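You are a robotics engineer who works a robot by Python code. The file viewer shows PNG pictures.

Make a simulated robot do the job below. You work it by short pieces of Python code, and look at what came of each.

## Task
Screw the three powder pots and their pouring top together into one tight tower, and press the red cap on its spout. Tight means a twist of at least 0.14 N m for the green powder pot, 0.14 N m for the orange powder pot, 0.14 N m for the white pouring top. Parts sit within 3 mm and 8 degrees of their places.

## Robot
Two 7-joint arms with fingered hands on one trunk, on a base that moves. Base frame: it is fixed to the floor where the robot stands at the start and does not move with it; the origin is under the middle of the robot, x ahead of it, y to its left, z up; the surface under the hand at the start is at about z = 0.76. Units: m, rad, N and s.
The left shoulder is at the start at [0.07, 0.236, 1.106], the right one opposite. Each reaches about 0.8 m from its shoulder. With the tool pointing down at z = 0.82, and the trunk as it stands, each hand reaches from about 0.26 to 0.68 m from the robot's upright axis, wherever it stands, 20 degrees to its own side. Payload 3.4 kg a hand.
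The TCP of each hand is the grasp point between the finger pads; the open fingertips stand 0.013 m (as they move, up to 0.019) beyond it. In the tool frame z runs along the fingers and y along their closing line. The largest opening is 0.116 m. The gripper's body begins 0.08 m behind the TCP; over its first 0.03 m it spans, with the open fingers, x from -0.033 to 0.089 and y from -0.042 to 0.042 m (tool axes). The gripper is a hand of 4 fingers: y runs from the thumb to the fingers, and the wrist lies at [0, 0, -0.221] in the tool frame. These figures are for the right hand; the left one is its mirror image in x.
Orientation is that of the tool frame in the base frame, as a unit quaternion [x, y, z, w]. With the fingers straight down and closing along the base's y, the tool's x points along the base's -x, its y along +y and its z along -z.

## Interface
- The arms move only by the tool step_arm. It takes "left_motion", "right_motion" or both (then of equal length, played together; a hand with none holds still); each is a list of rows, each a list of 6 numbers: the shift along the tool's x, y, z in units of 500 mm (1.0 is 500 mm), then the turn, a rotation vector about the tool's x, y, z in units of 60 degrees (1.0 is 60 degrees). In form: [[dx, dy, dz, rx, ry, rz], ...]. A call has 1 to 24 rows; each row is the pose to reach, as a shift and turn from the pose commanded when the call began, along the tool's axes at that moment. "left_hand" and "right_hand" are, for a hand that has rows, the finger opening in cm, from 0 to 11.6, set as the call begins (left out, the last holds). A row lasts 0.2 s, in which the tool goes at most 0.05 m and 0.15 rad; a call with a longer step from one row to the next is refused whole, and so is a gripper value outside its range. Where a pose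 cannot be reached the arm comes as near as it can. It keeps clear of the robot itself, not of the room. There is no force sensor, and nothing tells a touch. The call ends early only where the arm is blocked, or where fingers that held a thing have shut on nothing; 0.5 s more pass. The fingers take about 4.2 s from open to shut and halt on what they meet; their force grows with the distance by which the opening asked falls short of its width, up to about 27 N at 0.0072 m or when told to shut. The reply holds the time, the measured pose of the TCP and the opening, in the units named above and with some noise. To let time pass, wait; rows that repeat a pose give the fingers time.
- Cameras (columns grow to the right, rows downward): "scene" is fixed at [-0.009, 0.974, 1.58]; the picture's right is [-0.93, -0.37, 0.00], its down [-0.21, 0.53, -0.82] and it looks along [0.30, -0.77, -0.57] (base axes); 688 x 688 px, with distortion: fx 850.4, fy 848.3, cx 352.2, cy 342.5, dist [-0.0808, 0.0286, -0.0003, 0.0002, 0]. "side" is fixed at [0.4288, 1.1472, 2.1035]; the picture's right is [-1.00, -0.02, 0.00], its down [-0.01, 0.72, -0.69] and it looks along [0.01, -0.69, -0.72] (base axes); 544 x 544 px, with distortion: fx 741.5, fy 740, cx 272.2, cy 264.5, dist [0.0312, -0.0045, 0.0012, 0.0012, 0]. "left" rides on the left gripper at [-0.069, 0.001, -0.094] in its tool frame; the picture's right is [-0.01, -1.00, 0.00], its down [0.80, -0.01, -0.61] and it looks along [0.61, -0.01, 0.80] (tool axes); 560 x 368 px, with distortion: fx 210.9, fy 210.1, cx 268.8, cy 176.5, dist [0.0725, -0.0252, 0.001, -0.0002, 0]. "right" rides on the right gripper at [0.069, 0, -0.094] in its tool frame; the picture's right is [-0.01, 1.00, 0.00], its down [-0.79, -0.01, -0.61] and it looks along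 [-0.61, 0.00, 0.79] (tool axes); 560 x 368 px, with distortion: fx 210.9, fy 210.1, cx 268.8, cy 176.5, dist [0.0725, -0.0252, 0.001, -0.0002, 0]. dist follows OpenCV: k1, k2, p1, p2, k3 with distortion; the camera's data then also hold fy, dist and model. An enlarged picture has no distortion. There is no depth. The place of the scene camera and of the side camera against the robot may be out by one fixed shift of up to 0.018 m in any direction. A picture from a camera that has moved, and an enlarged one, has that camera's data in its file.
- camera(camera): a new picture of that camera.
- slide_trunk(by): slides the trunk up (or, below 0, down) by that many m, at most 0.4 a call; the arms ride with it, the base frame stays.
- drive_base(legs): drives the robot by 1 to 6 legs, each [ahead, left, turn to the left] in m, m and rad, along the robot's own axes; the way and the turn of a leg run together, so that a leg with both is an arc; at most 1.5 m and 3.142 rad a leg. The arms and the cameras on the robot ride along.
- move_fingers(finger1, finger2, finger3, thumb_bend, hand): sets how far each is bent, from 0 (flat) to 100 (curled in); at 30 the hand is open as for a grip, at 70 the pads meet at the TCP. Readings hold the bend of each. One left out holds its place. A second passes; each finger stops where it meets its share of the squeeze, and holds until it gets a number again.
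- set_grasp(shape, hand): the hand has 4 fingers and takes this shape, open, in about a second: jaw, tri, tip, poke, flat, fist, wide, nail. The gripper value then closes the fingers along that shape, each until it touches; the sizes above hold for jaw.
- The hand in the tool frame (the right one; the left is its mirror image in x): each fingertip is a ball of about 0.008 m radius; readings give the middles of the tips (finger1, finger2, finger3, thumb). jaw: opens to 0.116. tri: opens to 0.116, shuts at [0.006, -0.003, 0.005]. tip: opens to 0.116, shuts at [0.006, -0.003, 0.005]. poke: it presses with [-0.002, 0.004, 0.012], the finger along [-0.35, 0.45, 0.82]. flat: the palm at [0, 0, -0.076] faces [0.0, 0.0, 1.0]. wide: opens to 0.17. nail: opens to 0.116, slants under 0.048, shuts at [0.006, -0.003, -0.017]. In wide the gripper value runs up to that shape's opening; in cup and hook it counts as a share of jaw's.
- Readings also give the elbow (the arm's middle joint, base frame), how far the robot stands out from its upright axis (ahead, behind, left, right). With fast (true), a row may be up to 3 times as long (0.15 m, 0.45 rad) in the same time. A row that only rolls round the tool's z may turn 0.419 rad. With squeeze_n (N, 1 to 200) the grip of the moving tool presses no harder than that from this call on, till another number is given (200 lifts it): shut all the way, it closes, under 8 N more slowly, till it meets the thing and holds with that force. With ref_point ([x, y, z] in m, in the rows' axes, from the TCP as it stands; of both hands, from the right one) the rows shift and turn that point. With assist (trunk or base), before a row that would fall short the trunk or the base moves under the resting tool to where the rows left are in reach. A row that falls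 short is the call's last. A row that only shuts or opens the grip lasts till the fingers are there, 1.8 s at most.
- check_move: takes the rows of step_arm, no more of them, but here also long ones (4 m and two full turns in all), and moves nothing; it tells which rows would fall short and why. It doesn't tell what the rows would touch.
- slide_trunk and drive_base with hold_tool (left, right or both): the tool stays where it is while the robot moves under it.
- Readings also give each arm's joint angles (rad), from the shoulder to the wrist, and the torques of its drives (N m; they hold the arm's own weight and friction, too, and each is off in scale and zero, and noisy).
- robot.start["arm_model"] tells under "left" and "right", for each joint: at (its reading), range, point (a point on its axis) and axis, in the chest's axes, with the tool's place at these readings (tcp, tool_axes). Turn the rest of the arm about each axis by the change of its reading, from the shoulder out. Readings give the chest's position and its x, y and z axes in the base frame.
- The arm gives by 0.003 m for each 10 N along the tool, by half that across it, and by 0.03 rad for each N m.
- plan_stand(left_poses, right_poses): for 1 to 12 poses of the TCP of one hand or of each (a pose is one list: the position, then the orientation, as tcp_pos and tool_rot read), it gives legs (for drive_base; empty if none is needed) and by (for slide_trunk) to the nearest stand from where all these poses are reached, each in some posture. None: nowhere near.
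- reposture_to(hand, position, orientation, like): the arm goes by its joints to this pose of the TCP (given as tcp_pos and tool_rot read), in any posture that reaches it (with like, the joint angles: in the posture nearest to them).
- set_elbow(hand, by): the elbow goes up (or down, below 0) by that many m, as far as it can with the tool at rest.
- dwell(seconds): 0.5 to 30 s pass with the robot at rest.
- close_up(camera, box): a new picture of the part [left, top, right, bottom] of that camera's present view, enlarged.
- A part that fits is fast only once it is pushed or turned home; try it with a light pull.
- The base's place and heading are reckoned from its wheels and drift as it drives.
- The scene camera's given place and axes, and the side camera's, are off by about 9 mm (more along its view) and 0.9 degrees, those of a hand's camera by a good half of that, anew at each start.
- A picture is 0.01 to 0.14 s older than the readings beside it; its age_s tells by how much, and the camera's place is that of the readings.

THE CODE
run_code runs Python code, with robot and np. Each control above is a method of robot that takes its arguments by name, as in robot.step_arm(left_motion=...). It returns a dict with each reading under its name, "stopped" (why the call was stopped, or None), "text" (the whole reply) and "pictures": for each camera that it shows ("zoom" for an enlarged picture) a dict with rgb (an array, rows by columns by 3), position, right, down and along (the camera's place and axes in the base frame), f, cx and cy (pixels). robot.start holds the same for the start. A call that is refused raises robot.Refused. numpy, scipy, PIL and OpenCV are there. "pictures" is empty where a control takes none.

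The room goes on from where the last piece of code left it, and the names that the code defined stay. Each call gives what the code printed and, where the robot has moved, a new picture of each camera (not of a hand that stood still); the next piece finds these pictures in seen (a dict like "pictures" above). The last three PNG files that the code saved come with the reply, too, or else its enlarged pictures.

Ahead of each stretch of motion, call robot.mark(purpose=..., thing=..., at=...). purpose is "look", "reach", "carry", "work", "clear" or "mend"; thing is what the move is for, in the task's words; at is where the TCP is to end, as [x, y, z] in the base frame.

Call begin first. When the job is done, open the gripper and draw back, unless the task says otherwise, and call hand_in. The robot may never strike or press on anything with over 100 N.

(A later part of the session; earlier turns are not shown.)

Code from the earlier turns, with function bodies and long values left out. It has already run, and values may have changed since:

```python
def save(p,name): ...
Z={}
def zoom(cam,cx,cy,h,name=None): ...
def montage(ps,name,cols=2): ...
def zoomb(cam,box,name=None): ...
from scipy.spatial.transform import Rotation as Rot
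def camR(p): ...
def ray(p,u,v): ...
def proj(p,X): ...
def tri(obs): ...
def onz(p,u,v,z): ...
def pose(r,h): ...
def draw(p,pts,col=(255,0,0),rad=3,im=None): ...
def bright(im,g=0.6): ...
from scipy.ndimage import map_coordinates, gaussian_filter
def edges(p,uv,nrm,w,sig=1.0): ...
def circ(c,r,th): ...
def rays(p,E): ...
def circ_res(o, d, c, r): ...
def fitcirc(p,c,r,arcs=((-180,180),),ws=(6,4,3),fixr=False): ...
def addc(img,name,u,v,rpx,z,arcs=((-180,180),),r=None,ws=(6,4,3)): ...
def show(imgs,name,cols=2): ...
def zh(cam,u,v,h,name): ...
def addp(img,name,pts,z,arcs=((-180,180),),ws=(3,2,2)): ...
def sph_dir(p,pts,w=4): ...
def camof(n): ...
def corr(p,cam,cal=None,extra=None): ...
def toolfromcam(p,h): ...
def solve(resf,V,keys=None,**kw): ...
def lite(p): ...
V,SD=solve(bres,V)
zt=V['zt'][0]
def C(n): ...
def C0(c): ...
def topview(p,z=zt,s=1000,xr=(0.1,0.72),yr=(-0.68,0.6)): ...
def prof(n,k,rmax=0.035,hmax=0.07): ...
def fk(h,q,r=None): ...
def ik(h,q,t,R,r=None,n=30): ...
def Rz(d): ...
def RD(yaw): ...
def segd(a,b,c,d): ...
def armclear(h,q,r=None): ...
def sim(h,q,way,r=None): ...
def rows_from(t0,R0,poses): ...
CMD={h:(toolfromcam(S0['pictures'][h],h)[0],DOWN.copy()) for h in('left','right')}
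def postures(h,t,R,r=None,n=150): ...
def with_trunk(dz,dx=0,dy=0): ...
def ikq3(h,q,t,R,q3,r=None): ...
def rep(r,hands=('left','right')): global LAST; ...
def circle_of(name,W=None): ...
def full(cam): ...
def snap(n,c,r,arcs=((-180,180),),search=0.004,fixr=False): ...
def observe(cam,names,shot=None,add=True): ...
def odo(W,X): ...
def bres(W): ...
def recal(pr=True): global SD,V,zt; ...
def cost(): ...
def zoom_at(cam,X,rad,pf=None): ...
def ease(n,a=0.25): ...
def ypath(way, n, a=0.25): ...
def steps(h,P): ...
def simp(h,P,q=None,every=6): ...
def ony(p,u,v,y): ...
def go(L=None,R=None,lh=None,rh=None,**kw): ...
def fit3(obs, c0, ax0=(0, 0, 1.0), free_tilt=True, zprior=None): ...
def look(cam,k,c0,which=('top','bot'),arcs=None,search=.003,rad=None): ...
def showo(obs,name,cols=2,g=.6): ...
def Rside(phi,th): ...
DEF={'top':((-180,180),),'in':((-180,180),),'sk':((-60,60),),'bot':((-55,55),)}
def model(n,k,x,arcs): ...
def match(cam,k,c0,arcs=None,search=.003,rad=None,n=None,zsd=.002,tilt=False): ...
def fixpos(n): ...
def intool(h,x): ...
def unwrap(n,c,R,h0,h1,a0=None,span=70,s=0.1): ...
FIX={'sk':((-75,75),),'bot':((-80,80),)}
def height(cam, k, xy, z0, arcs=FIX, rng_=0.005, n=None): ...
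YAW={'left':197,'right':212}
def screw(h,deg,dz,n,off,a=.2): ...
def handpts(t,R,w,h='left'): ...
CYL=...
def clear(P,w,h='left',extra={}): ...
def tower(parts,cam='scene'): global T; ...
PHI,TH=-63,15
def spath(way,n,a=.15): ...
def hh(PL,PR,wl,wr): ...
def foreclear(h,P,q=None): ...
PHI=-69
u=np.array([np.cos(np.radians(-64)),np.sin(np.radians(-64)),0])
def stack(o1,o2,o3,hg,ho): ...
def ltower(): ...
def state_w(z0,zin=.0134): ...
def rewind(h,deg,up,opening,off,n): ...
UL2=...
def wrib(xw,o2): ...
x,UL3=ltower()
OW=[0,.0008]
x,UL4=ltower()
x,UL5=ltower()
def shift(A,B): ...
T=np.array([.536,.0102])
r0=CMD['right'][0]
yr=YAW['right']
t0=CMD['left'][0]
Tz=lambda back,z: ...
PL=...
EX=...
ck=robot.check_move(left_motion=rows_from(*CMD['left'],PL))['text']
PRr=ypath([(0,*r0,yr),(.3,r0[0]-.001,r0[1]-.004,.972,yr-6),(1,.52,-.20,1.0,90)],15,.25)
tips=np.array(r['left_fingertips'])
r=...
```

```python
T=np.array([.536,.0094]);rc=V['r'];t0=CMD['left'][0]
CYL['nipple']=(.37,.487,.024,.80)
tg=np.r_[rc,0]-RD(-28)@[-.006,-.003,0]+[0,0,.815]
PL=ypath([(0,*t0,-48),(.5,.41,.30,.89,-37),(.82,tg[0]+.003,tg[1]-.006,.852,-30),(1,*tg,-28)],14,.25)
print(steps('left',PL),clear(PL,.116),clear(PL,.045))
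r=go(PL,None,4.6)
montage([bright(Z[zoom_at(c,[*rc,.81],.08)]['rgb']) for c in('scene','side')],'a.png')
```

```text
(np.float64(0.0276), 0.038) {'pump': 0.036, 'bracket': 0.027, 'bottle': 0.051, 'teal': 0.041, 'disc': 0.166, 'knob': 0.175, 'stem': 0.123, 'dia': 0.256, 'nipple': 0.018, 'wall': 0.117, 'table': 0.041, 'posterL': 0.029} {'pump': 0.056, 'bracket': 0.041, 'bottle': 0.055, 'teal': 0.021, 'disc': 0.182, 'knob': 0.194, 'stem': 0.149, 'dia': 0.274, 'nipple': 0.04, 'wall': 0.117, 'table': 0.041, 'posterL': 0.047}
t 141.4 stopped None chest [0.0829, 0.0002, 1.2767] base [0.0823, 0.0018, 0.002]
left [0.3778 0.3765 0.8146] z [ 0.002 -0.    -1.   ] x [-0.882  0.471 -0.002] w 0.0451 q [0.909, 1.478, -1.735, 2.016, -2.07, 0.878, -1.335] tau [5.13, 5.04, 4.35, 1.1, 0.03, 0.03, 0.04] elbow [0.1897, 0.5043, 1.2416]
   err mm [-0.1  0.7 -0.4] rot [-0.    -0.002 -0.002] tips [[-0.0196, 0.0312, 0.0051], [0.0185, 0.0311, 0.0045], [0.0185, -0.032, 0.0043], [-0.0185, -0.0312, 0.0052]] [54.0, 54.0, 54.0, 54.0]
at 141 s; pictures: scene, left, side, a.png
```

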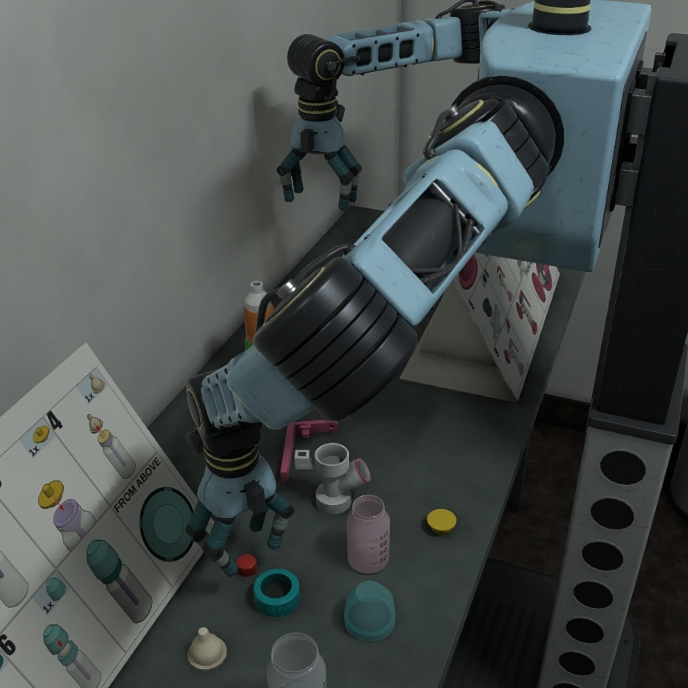

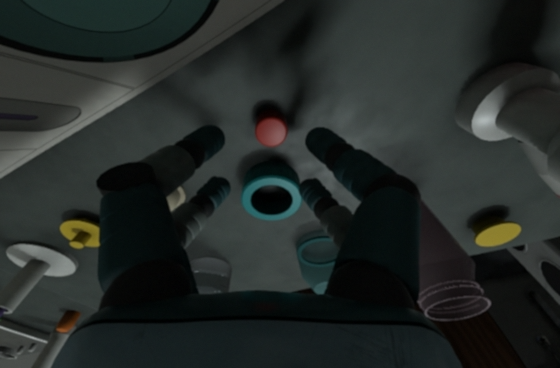

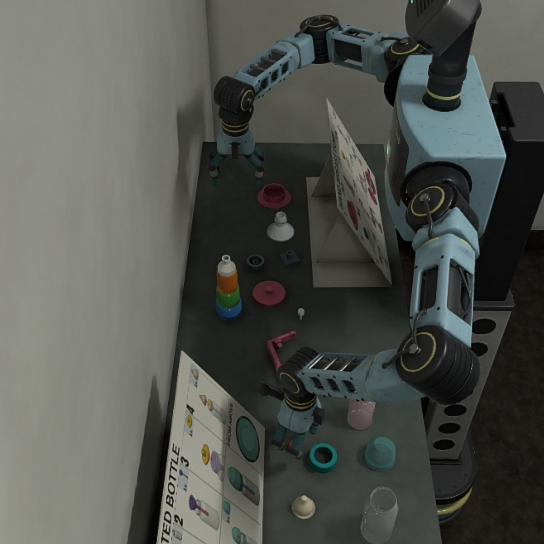

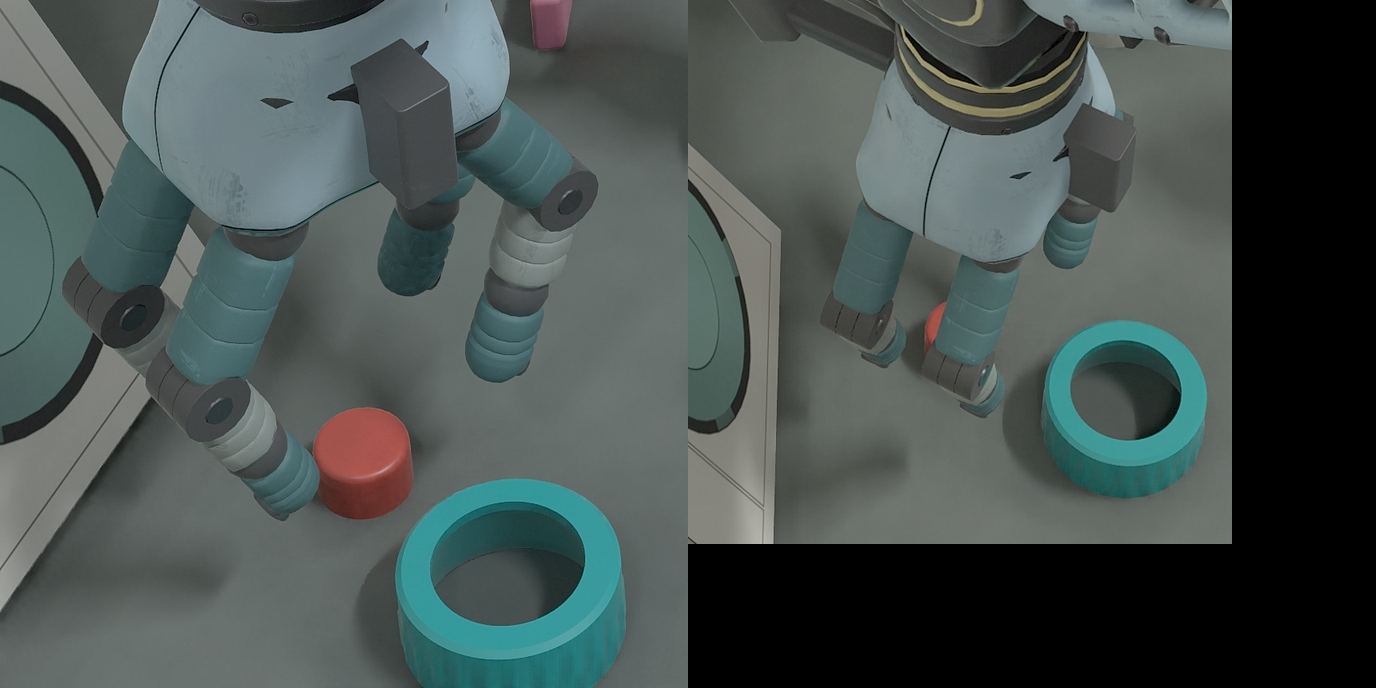

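```python
V['r_top']=np.array([.0148,.0121])
# cap outline: near side of the bottom, far side of the top
for n in('sc_r','si_r'):
    c,r0=circle_of('r_top');c2,r2,E,q=snap(n,c,r0,((105,255),),.002);print(((c2-c)*1000).round(1),r2)
    z,_=height(camof(n),'r',rc,zt,{'top':((105,255),)},.003,n)
RA={'top':((110,250),),'bot':((-60,60),)}
xr,o1=match('left','r',[*rc,zt],RA,zsd=.0005,search=.003);print(intool('left',xr))
pf=corr(full('left'),'left');print([onz(pf,u_,v_,zt) for u_,v_ in((283,0),(150,88),(0,180))])
print(tri([(C0('scene'),85,343),(C0('side'),181.5,351)]),onz(C0('scene'),219,529,zt))
for yw in(-28,-20,-10):
    tg=np.r_[xr[:2],zt+.011]-RD(yw)@[.019,0,.0045];print(yw,tg,clear([(tg,RD(yw))],.04))
showo(o1,'a.png',1)
```

```text
[-0.4  0.6  0. ] 0.011965721646414977
scene r bottom over table mm -1.0
[-0.1  0.6  0. ] 0.012042769934404746
side r bottom over table mm -1.2
l_145 r fit [0.3813 0.3693 0.7592 0.     0.    ] sd [0.0002 0.0001 0.0004 0.0001 0.0001] cost 6.0
(array([-0.006 , -0.004 ,  0.0559]), array([-0.0022, -0.0014, -1.    ]))
[array([0.4441, 0.3304, 0.7598]), array([0.4432, 0.433 , 0.7598]), array([0.4429, 0.615 , 0.7598])]
(array([0.595 , 0.3282, 1.0242]), [0.0002, 0.0002]) [0.4475 0.3231 0.7598]
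-28 [0.3981 0.3604 0.7753] {'pump': 0.065, 'bracket': 0.046, 'bottle': 0.071, 'teal': 0.029, 'disc': 0.299, 'knob': 0.327, 'stem': 0.247, 'dia': 0.418, 'nipple': 0.043, 'wall': 0.163, 'table': 0.001, 'posterL': 0.011}
-20 [0.3992 0.3628 0.7753] {'pump': 0.065, 'bracket': 0.051, 'bottle': 0.077, 'teal': 0.026, 'disc': 0.3, 'knob': 0.327, 'stem': 0.25, 'dia': 0.418, 'nipple': 0.037, 'wall': 0.157, 'table': 0.001, 'posterL': 0.012}
-10 [0.4    0.366  0.7753] {'pump': 0.066, 'bracket': 0.054, 'bottle': 0.086, 'teal': 0.021, 'disc': 0.302, 'knob': 0.329, 'stem': 0.255, 'dia': 0.419, 'nipple': 0.031, 'wall': 0.153, 'table': 0.001, 'posterL': 0.01}
at 141 s; pictures: a.png
```

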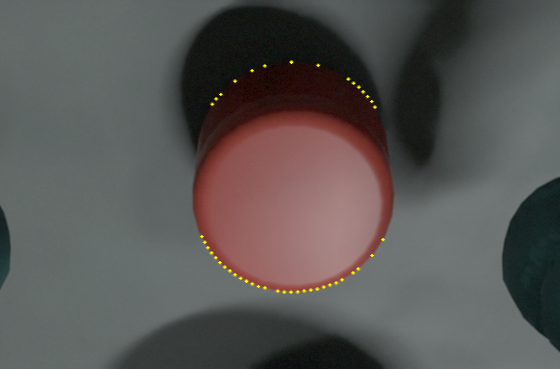

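```python
V['r_top']=np.array([.0138,.0121])
xr,o1=match('left','r',[*rc,zt],RA,zsd=.0003,search=.003)
tg=np.r_[xr[:2],zt+.0108]-RD(-20)@[.019,0,.0045]
PL=ypath([(0,*CMD['left'][0],-28),(.6,tg[0]-.001,tg[1]+.0005,.794,-21),(1,*tg,-20)],8,.3)
robot.mark(purpose='reach',thing='red cap',at=[*map(float,tg)])
r=go(PL,None,3.8,squeeze_n=20)
xr,o1=match('left','r',xr[:3],RA,zsd=.001,search=.002,rad=.025);print(intool('left',xr));showo(o1,'a.png',1)
montage([bright(Z[zoom_at(c,[*rc,.79],.06)]['rgb']) for c in('scene','side')],'b.png')
xb,o1=match('side','b',[*T,zt],FIX,zsd=.0001,search=.002,rad=.06)
xw,o2=match('side','w',[*T,zt+.1428],zsd=.0001,search=.002,rad=.04)
xw,o3=match('scene','w',[*T,zt+.1428],{'top':((-180,180),),'in':((-180,180),)},zsd=.0001,search=.002,rad=.04)
xw,o4=match('right','w',[*T,zt+.1428],zsd=.0001,search=.003,rad=.04)
```

```text
l_146 r fit [0.3814 0.3693 0.7598 0.     0.    ] sd [0.0001 0.0001 0.0003 0.0001 0.0001] cost 0.7
t 143.4 stopped None chest [0.0831, 0.0002, 1.276] base [0.0823, 0.0018, 0.002]
left [0.3992 0.3633 0.7752] z [-0.003 -0.004 -1.   ] x [-0.939  0.343  0.001] w 0.0389 q [0.948, 1.309, -1.82, 1.855, -2.072, 0.829, -1.155] tau [5.61, 4.63, 3.51, 0.41, 0.04, -0.11, 0.07] elbow [0.2253, 0.494, 1.2142]
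   err mm [-0.   0.5  0.1] rot [-0.004  0.003 -0.001] tips [[-0.0195, 0.0272, 0.0056], [0.0188, 0.0277, 0.0038], [0.0192, -0.028, 0.0049], [-0.0194, -0.0267, 0.0038]] [57.0, 57.0, 57.0, 56.0]
l_147 r fit [0.382  0.37   0.7594 0.     0.    ] sd [0.0004 0.0002 0.0005 0.0001 0.0001] cost 2.0
(array([0.0186, 0.0008, 0.0158]), array([-0.    , -0.0034, -1.    ]))
si_150 b fit [ 0.536   0.0094  0.7598 -0.      0.    ] sd [0.0001 0.0001 0.0001 0.0001 0.0001] cost 4.2
si_151 w fit [ 0.536   0.0095  0.9026  0.     -0.    ] sd [0.0001 0.0001 0.0001 0.0001 0.0001] cost 5.4
sc_152 w fit [0.536  0.0092 0.9026 0.     0.    ] sd [0.0001 0.0002 0.0001 0.0001 0.0001] cost 0.9
r_153 w fit [ 0.5358  0.0086  0.9027 -0.     -0.    ] sd [0.0001 0.0002 0.0001 0.0001 0.0001] cost 3.5
at 143 s; pictures: scene, left, side, a.png, b.png
```

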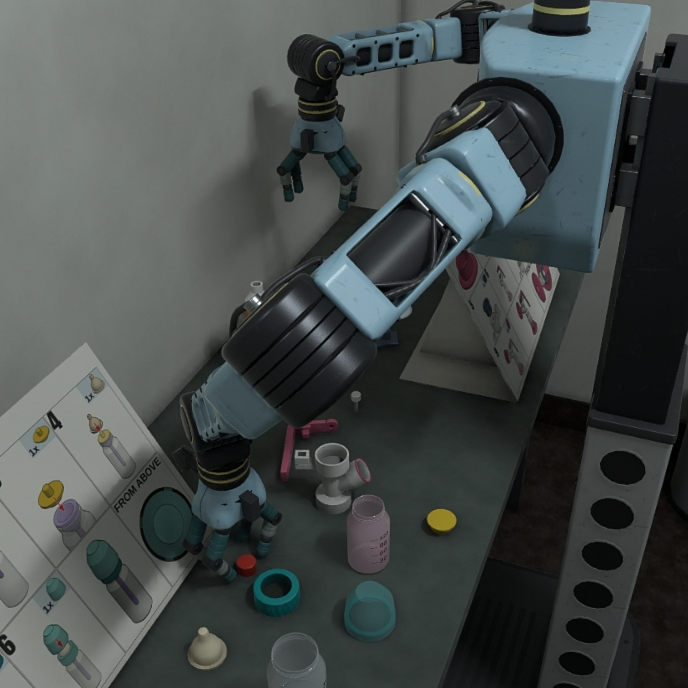

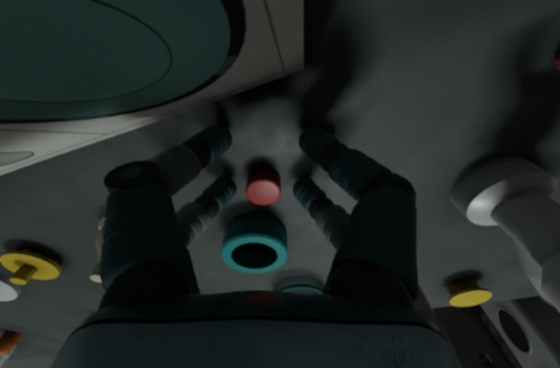

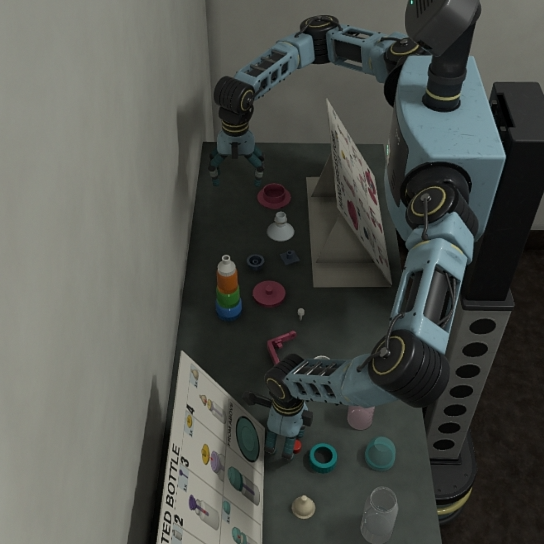

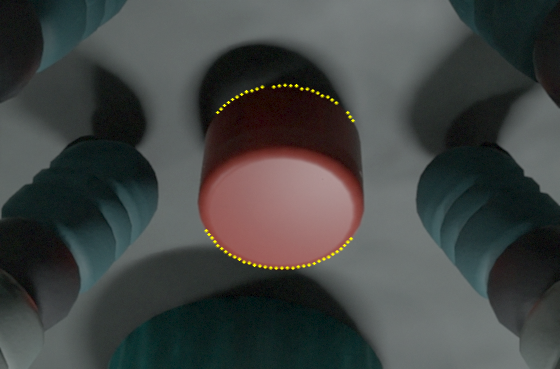

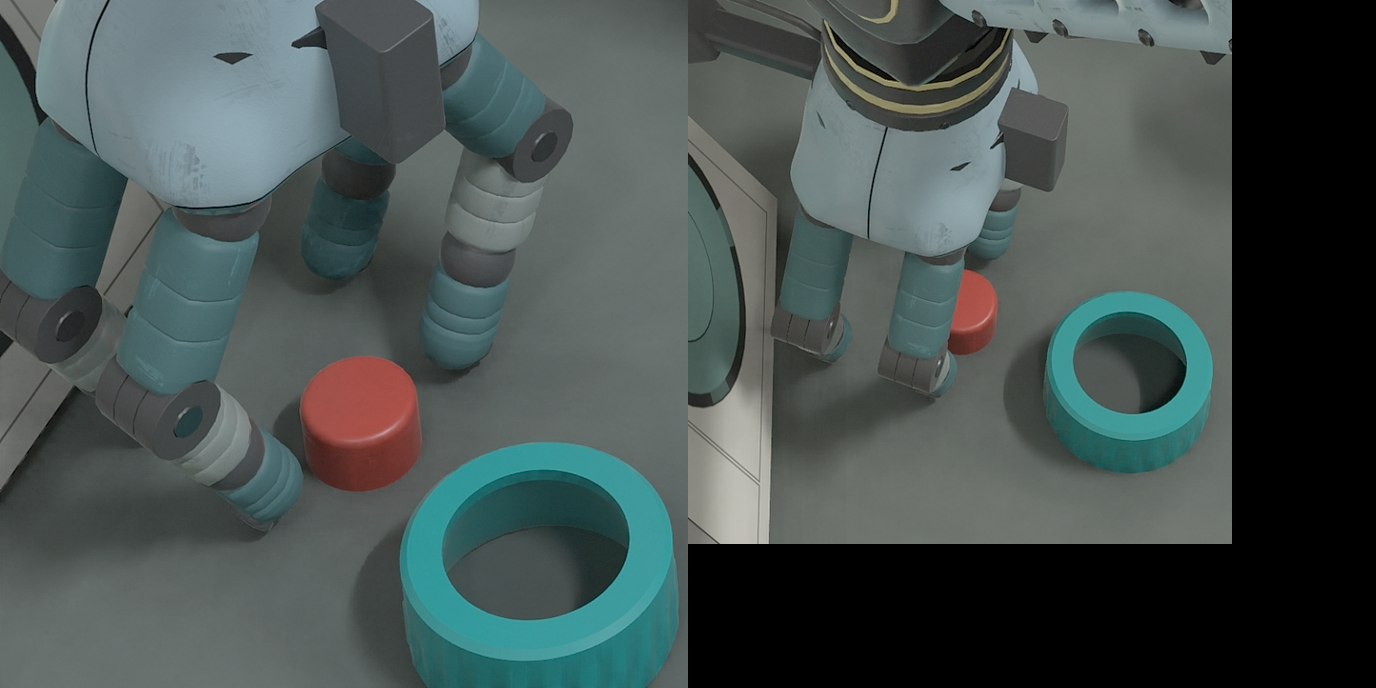

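```python
r=robot.move_fingers(finger2=70,finger3=70,hand='left');rep(r,['left']);print(r['left_fingertips'],r['left_bend'])
xr,o1=match('left','r',xr[:3],RA,zsd=.001,search=.002,rad=.025);print(intool('left',xr))
xr2,o2=match('scene','r',xr[:3],{'top':((110,230),),'bot':((-20,80),)},zsd=.0002,search=.002,rad=.03)
showo(o1+o2,'a.png',2)
```

```text
t 144.3 stopped None chest [0.083, 0.0002, 1.2761] base [0.0823, 0.0019, 0.002]
left [0.3996 0.3628 0.7762] z [-0.002  0.    -1.   ] x [-0.939  0.343  0.002] w 0.0389 q [0.948, 1.309, -1.82, 1.857, -2.073, 0.831, -1.155] tau [5.66, 4.07, 3.41, 1.11, 0.29, -0.11, 0.1] elbow [0.2253, 0.494, 1.2142]
[[-0.0195, 0.0272, 0.0056], [0.0186, 0.0195, 0.0074], [0.0194, -0.0166, 0.007], [-0.0194, -0.0267, 0.0038]] [57.0, 62.0, 63.0, 56.0]
l_154 r fit [0.3822 0.3701 0.7593 0.     0.    ] sd [0.0004 0.0002 0.0005 0.0001 0.0001] cost 1.8
(array([0.0185, 0.0009, 0.0159]), array([ 0.0004,  0.0013, -1.    ]))
sc_155 r fit [ 0.3822  0.3703  0.7593 -0.     -0.    ] sd [0.0001 0.0002 0.0002 0.0001 0.0001] cost 1.6
at 144 s; pictures: scene, side, a.png
```

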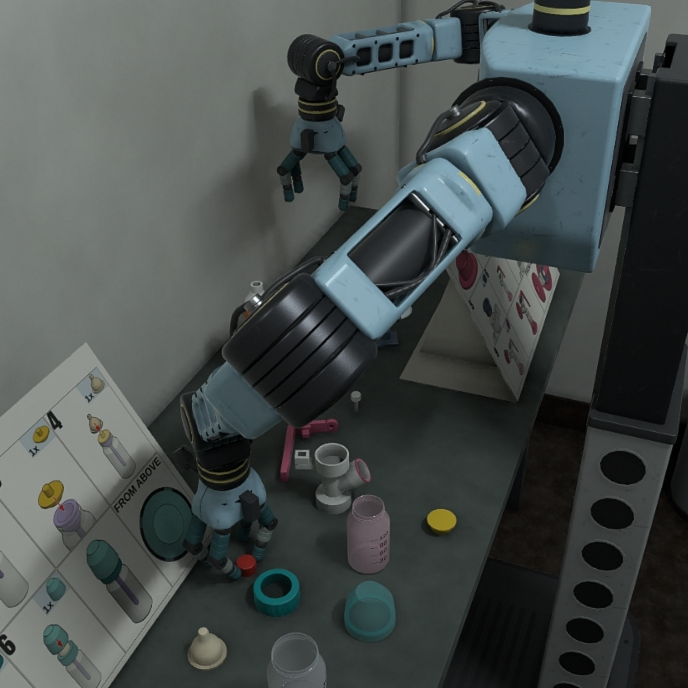

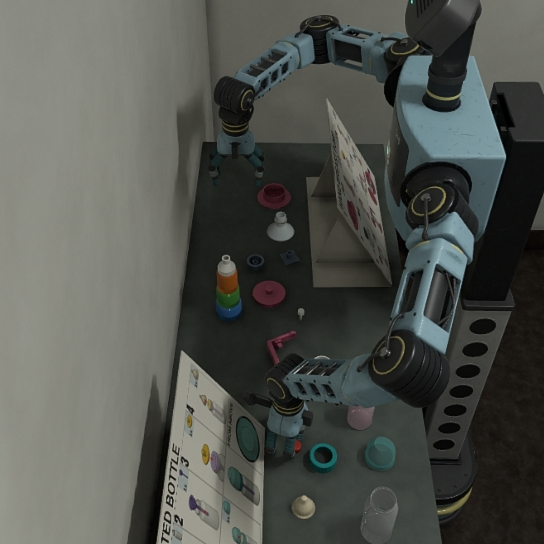

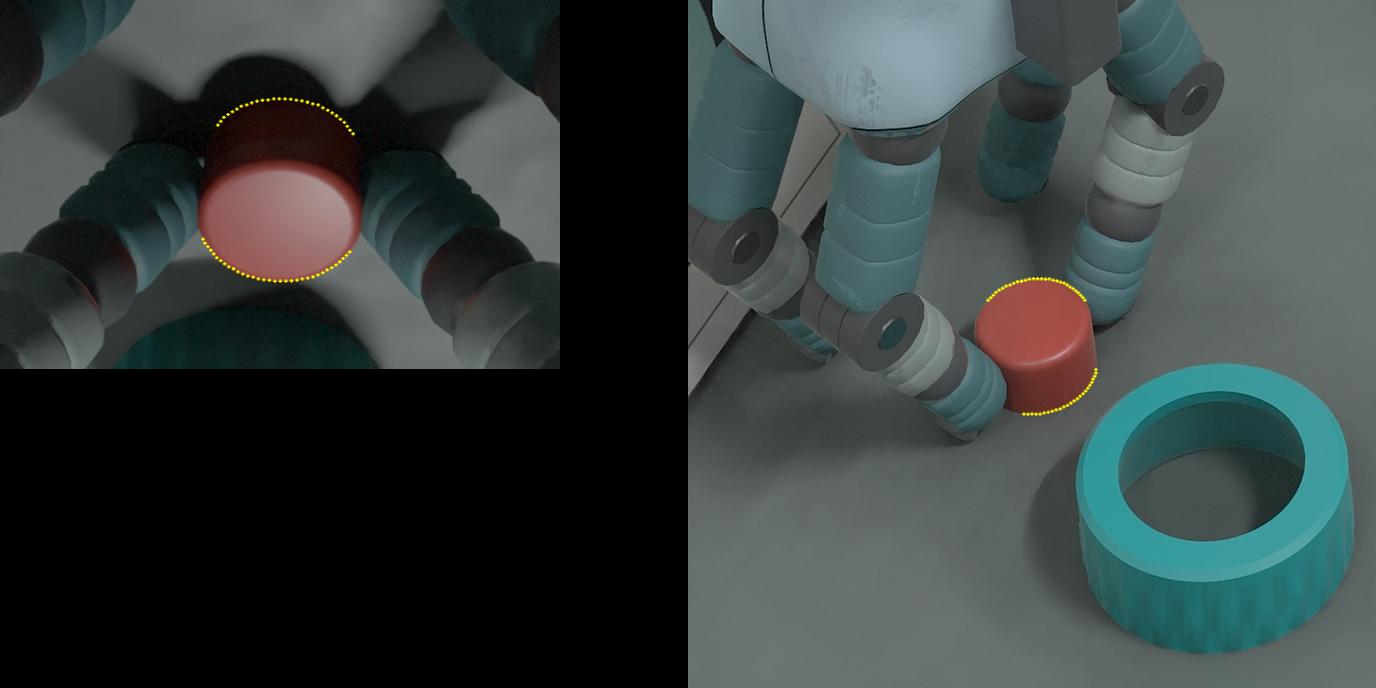

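```python
T=np.array([.536,.0094]);RO=np.array([.0185,.0009,.0157]);t0=CMD['left'][0]
tl=np.r_[T+[0,.001],.9416+.010]-RD(-82)@RO
PL=ypath([(0,*t0,-20),(.28,t0[0]+.002,t0[1]-.012,.87,-30),(.62,.468,.16,.97,-60),(.88,tl[0]-.003,tl[1]+.008,.98,-79),(1,*tl,-82)],21,.25)
print(steps('left',PL),clear(PL,.04,extra={'white':(*T,.01,.9416)}),hh(PL,[CMD['right']]*21,.04,.08).min())
ck=robot.check_move(left_motion=rows_from(*CMD['left'],PL))['text'];assert 'every row' in ck,ck
robot.mark(purpose='carry',thing='red cap',at=[*map(float,tl-[0,0,.02])])
r=go(PL)
t,R=CMD['left'];xr,o1=match('left','r',t+R@RO,RA,zsd=.001,search=.003,rad=.03);print(intool('left',xr))
ns=[zoom_at(c,[*T,.945],.035) for c in('scene','side','right')]
montage([bright(Z[n]['rgb']) for n in ns+[o1[0][0]]],'a.png')
```

```text
(np.float64(0.0493), 0.105) {'pump': 0.064, 'bracket': 0.049, 'bottle': 0.074, 'teal': 0.026, 'disc': 0.186, 'knob': 0.177, 'stem': 0.19, 'dia': 0.195, 'nipple': 0.038, 'white': 0.018, 'wall': 0.043, 'table': 0.005, 'posterL': 0.014} 0.049
t 149.6 stopped None chest [0.0843, -0.0008, 1.2767] base [0.0823, 0.0018, 0.002]
left [ 0.5378 -0.0084  0.9671] z [ 0.003  0.003 -1.   ] x [-0.14   0.99   0.003] w 0.0389 q [1.351, 0.234, -1.573, 1.494, -1.787, 1.503, -1.735] tau [12.03, 0.48, 6.15, 0.48, 0.09, -0.04, 0.02] elbow [0.413, 0.2704, 1.2173]
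   err mm [ 0.1 -0.4 -0.2] rot [ 0.003 -0.003  0.   ] tips [[-0.0195, 0.0272, 0.0056], [0.0186, 0.0195, 0.0074], [0.0194, -0.0166, 0.007], [-0.0194, -0.0267, 0.0038]] [57.0, 61.0, 63.0, 56.0]
l_156 r fit [0.5365 0.0101 0.9515 0.     0.    ] sd [0.0001 0.0004 0.0005 0.0001 0.0001] cost 1.4
(array([0.0181, 0.0013, 0.0159]), array([ 0.0025,  0.005 , -1.    ]))
at 150 s; pictures: scene, left, side, a.png
```

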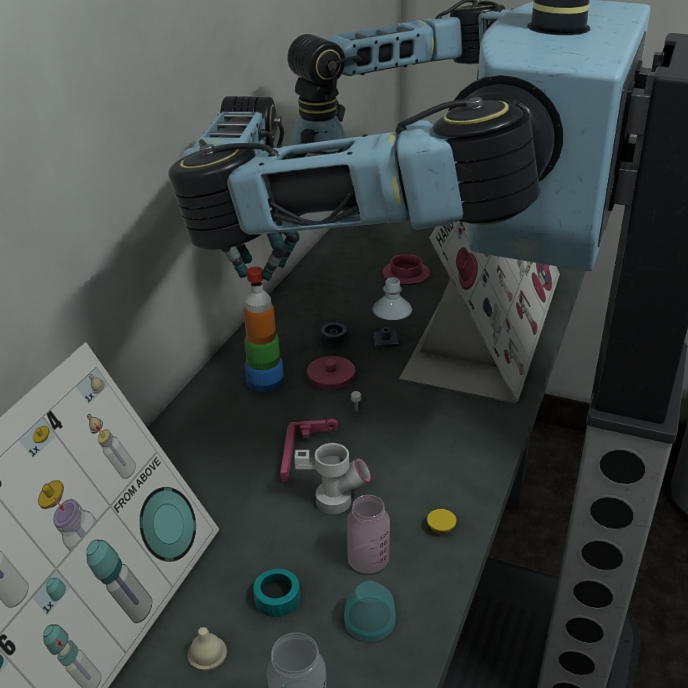

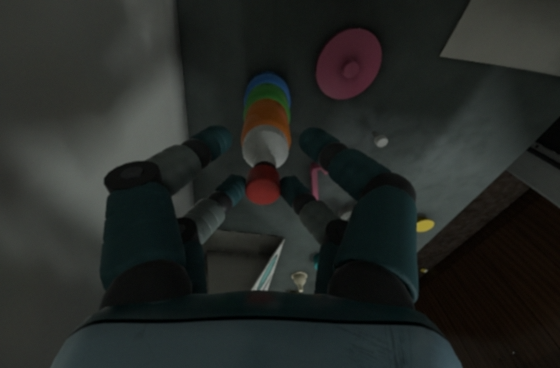

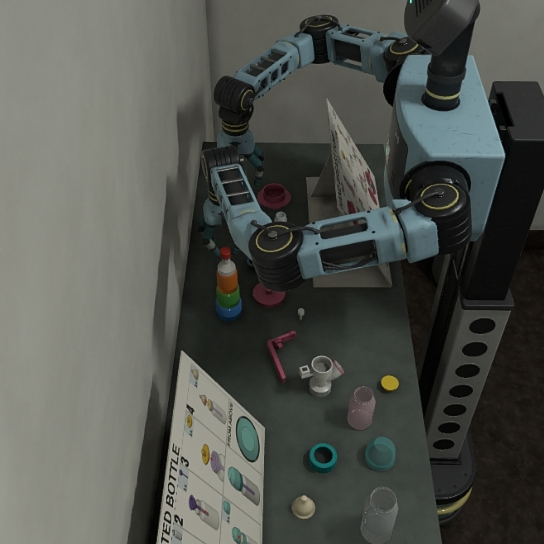

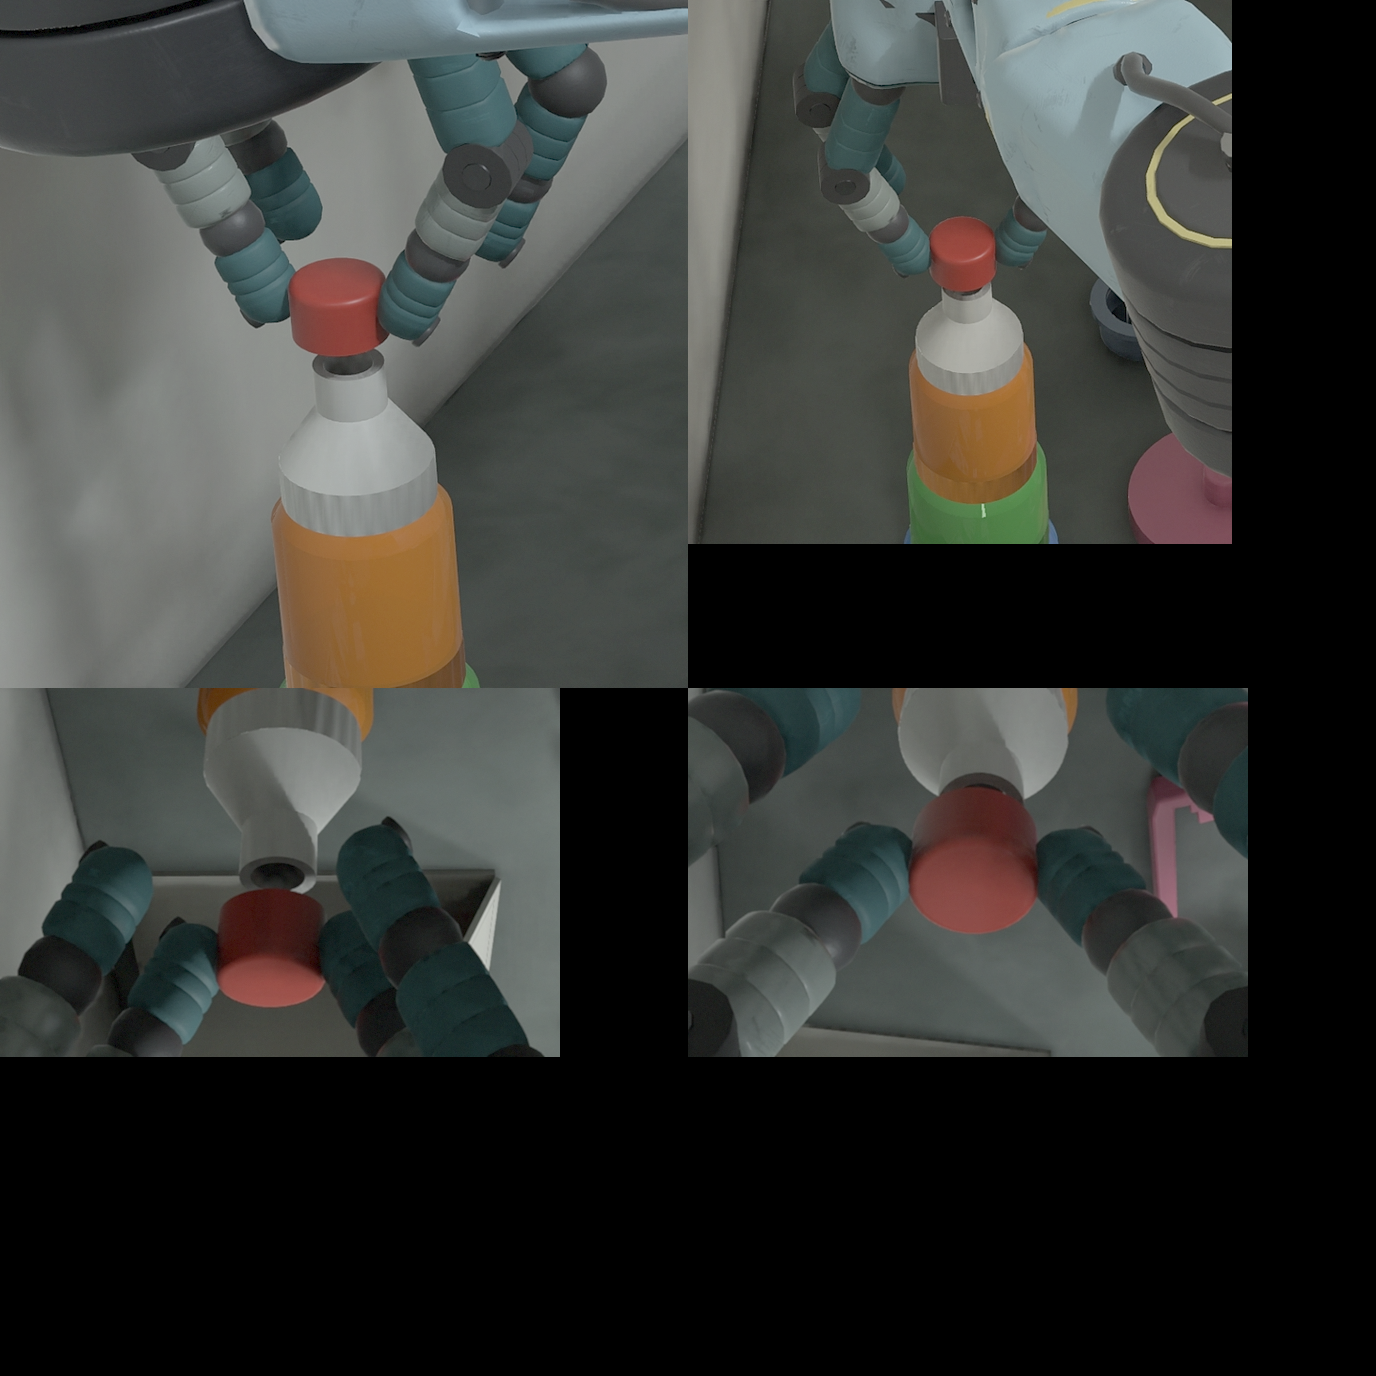

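```python
RB={'top':((110,250),),'bot':((-70,70),)}
WV={'top':((-80,80),),'sk':((-70,70),),'bot':((-60,60),)}
def capstate(c0,wv=WV,cams=('scene','side','right','left'),search=.002):
    obs=[]
    for c in cams:
        n=zoom_at(c,[*T,.935],.04)
        xw,o1=match(c,'w',[*T,.9026],wv,zsd=.00001,search=.002,n=n)
        Z[n]['position']=Z[n]['position']-(xw[:3]-[*T,.9026])   # tie the picture to the tower
        xr,o2=match(c,'r',c0,RB,zsd=.0001,search=search,n=n);obs+=o2
    x=fit3(obs,c0);print('offset mm',((x[:2]-T)*1000).round(2),'cap bottom over spout top mm',round((x[2]-.9416)*1000,2),'tilt deg',np.degrees(x[3:]).round(1))
    showo(obs,'a.png');return x
x=capstate(xr[:3])
```

```text
sc_160 w fit [0.5359 0.0093 0.9026 0.     0.    ] sd [0.0001 0.0001 0.     0.0001 0.0001] cost 2.6
sc_160 r fit [ 0.5362  0.011   0.9515 -0.     -0.    ] sd [0.0002 0.0002 0.0001 0.0001 0.0001] cost 4.8
si_161 w fit [ 0.5359  0.0095  0.9026  0.     -0.    ] sd [0.0001 0.0001 0.     0.0001 0.0001] cost 6.1
si_161 r fit [ 0.5367  0.0111  0.9515 -0.     -0.    ] sd [0.0001 0.0001 0.0001 0.0001 0.0001] cost 5.0
r_162 w fit [ 0.536   0.0107  0.9026 -0.     -0.    ] sd [0.0001 0.0001 0.     0.0001 0.0001] cost 6.4
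r_162 r fit [ 0.5365  0.0091  0.9515  0.     -0.    ] sd [0.0001 0.0003 0.0001 0.0001 0.0001] cost 7.0
l_163 w fit [ 0.5358  0.0101  0.9026 -0.     -0.    ] sd [0.0001 0.0001 0.     0.0001 0.0001] cost 6.3
l_163 r fit [ 0.5367  0.0094  0.9515  0.     -0.    ] sd [0.0001 0.0001 0.0001 0.0001 0.0001] cost 3.1
fit [ 0.5368  0.0102  0.9508  0.0056 -0.014 ] sd [0.0001 0.0001 0.     0.0091 0.013 ] cost 40.4
offset mm [0.76 0.8 ] cap bottom over spout top mm 9.25 tilt deg [ 0.3 -0.8]
at 150 s; pictures: a.png
```

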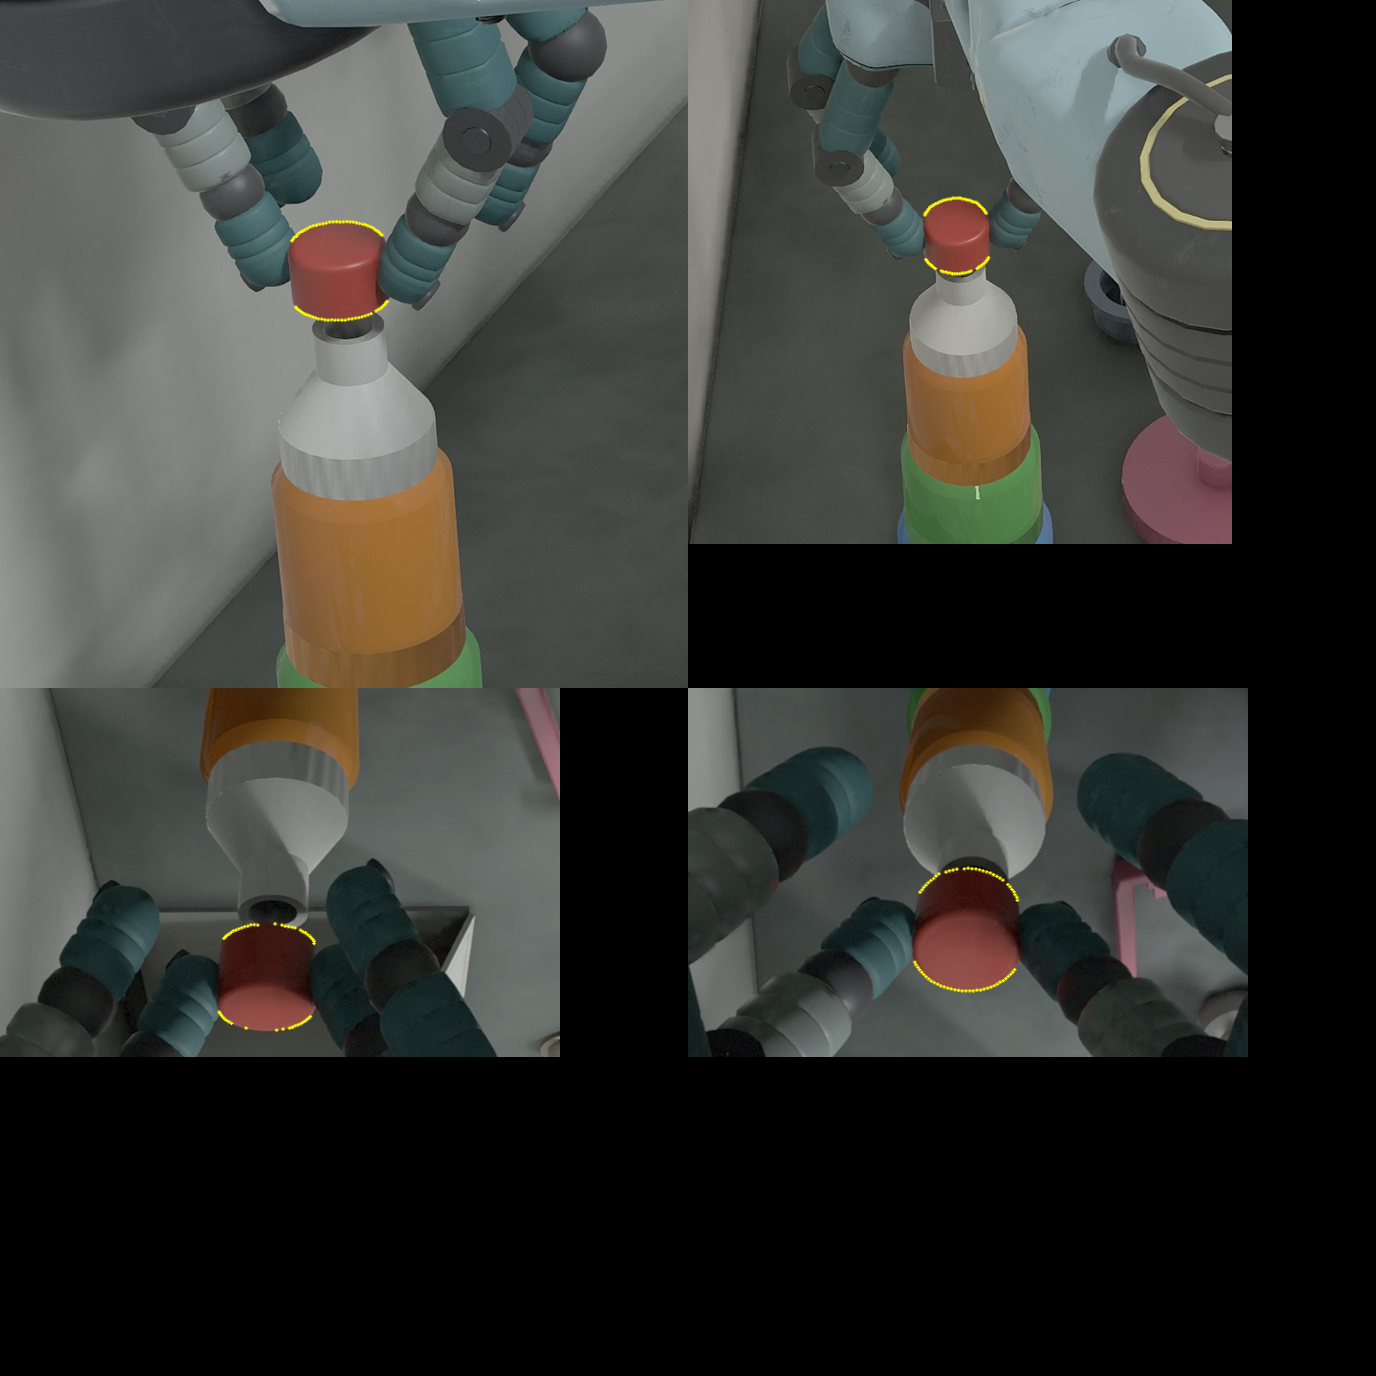

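```python
t0=CMD['left'][0];t1=t0+[-.0007,-.0007,0]
PL=ypath([(0,*t0,-82),(.3,t1[0],t1[1],t0[2]-.0065,-82),(1,t1[0],t1[1],t0[2]-.0213,-82)],10,.3)
robot.mark(purpose='work',thing='red cap',at=[*map(float,PL[-1][0])])
r=go(PL)
z,n=height('scene','r',T,.934,RB,.007)
WV2={'sk':((-70,70),),'bot':((-60,60),)}
x=capstate(np.r_[T,z],WV2)
```

```text
t 151.7 stopped None chest [0.0838, -0.0009, 1.2768] base [0.0823, 0.0018, 0.002]
left [ 0.538  -0.0072  0.9486] z [ 0.004  0.005 -1.   ] x [-0.14   0.99   0.004] w 0.0389 q [1.323, 0.225, -1.597, 1.471, -1.812, 1.468, -1.74] tau [10.29, 0.1, 4.29, -0.08, 0.2, -0.12, -0.01] elbow [0.417, 0.2694, 1.2084]
   err mm [1.  1.5 2.6] rot [ 0.005 -0.004  0.   ] tips [[-0.0195, 0.0272, 0.0056], [0.0186, 0.0195, 0.0074], [0.0191, -0.016, 0.0071], [-0.0194, -0.0267, 0.0038]] [57.0, 61.0, 63.0, 56.0]
scene r bottom over table mm 172.85
sc_165 w fit [0.5356 0.0095 0.9026 0.     0.    ] sd [0.0002 0.0001 0.     0.0001 0.0001] cost 1.9
sc_165 r fit [ 0.5363  0.0093  0.9327 -0.     -0.    ] sd [0.0002 0.0002 0.0001 0.0001 0.0001] cost 6.5
si_166 w fit [0.5358 0.0097 0.9026 0.     0.    ] sd [0.0001 0.0001 0.     0.0001 0.0001] cost 4.2
si_166 r fit [ 0.536   0.0095  0.9327 -0.     -0.    ] sd [0.0001 0.0001 0.0001 0.0001 0.0001] cost 4.7
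r_167 w fit [ 0.5362  0.0105  0.9026 -0.     -0.    ] sd [0.0001 0.0001 0.     0.0001 0.0001] cost 4.1
r_167 r fit [ 0.5359  0.0103  0.9327  0.     -0.    ] sd [0.0001 0.0002 0.0001 0.0001 0.0001] cost 9.9
l_168 w fit [ 0.5362  0.0084  0.9026 -0.     -0.    ] sd [0.0001 0.0001 0.     0.0001 0.0001] cost 4.5
l_168 r fit [ 0.536   0.0092  0.9326 -0.      0.    ] sd [0.0001 0.0001 0.0001 0.0001 0.0001] cost 12.1
fit [ 0.5361  0.0094  0.9329 -0.0079 -0.0118] sd [0.0001 0.0001 0.     0.009  0.0139] cost 77.1
offset mm [0.08 0.04] cap bottom over spout top mm -8.74 tilt deg [-0.5 -0.7]
at 152 s; pictures: scene, left, side, a.png
```

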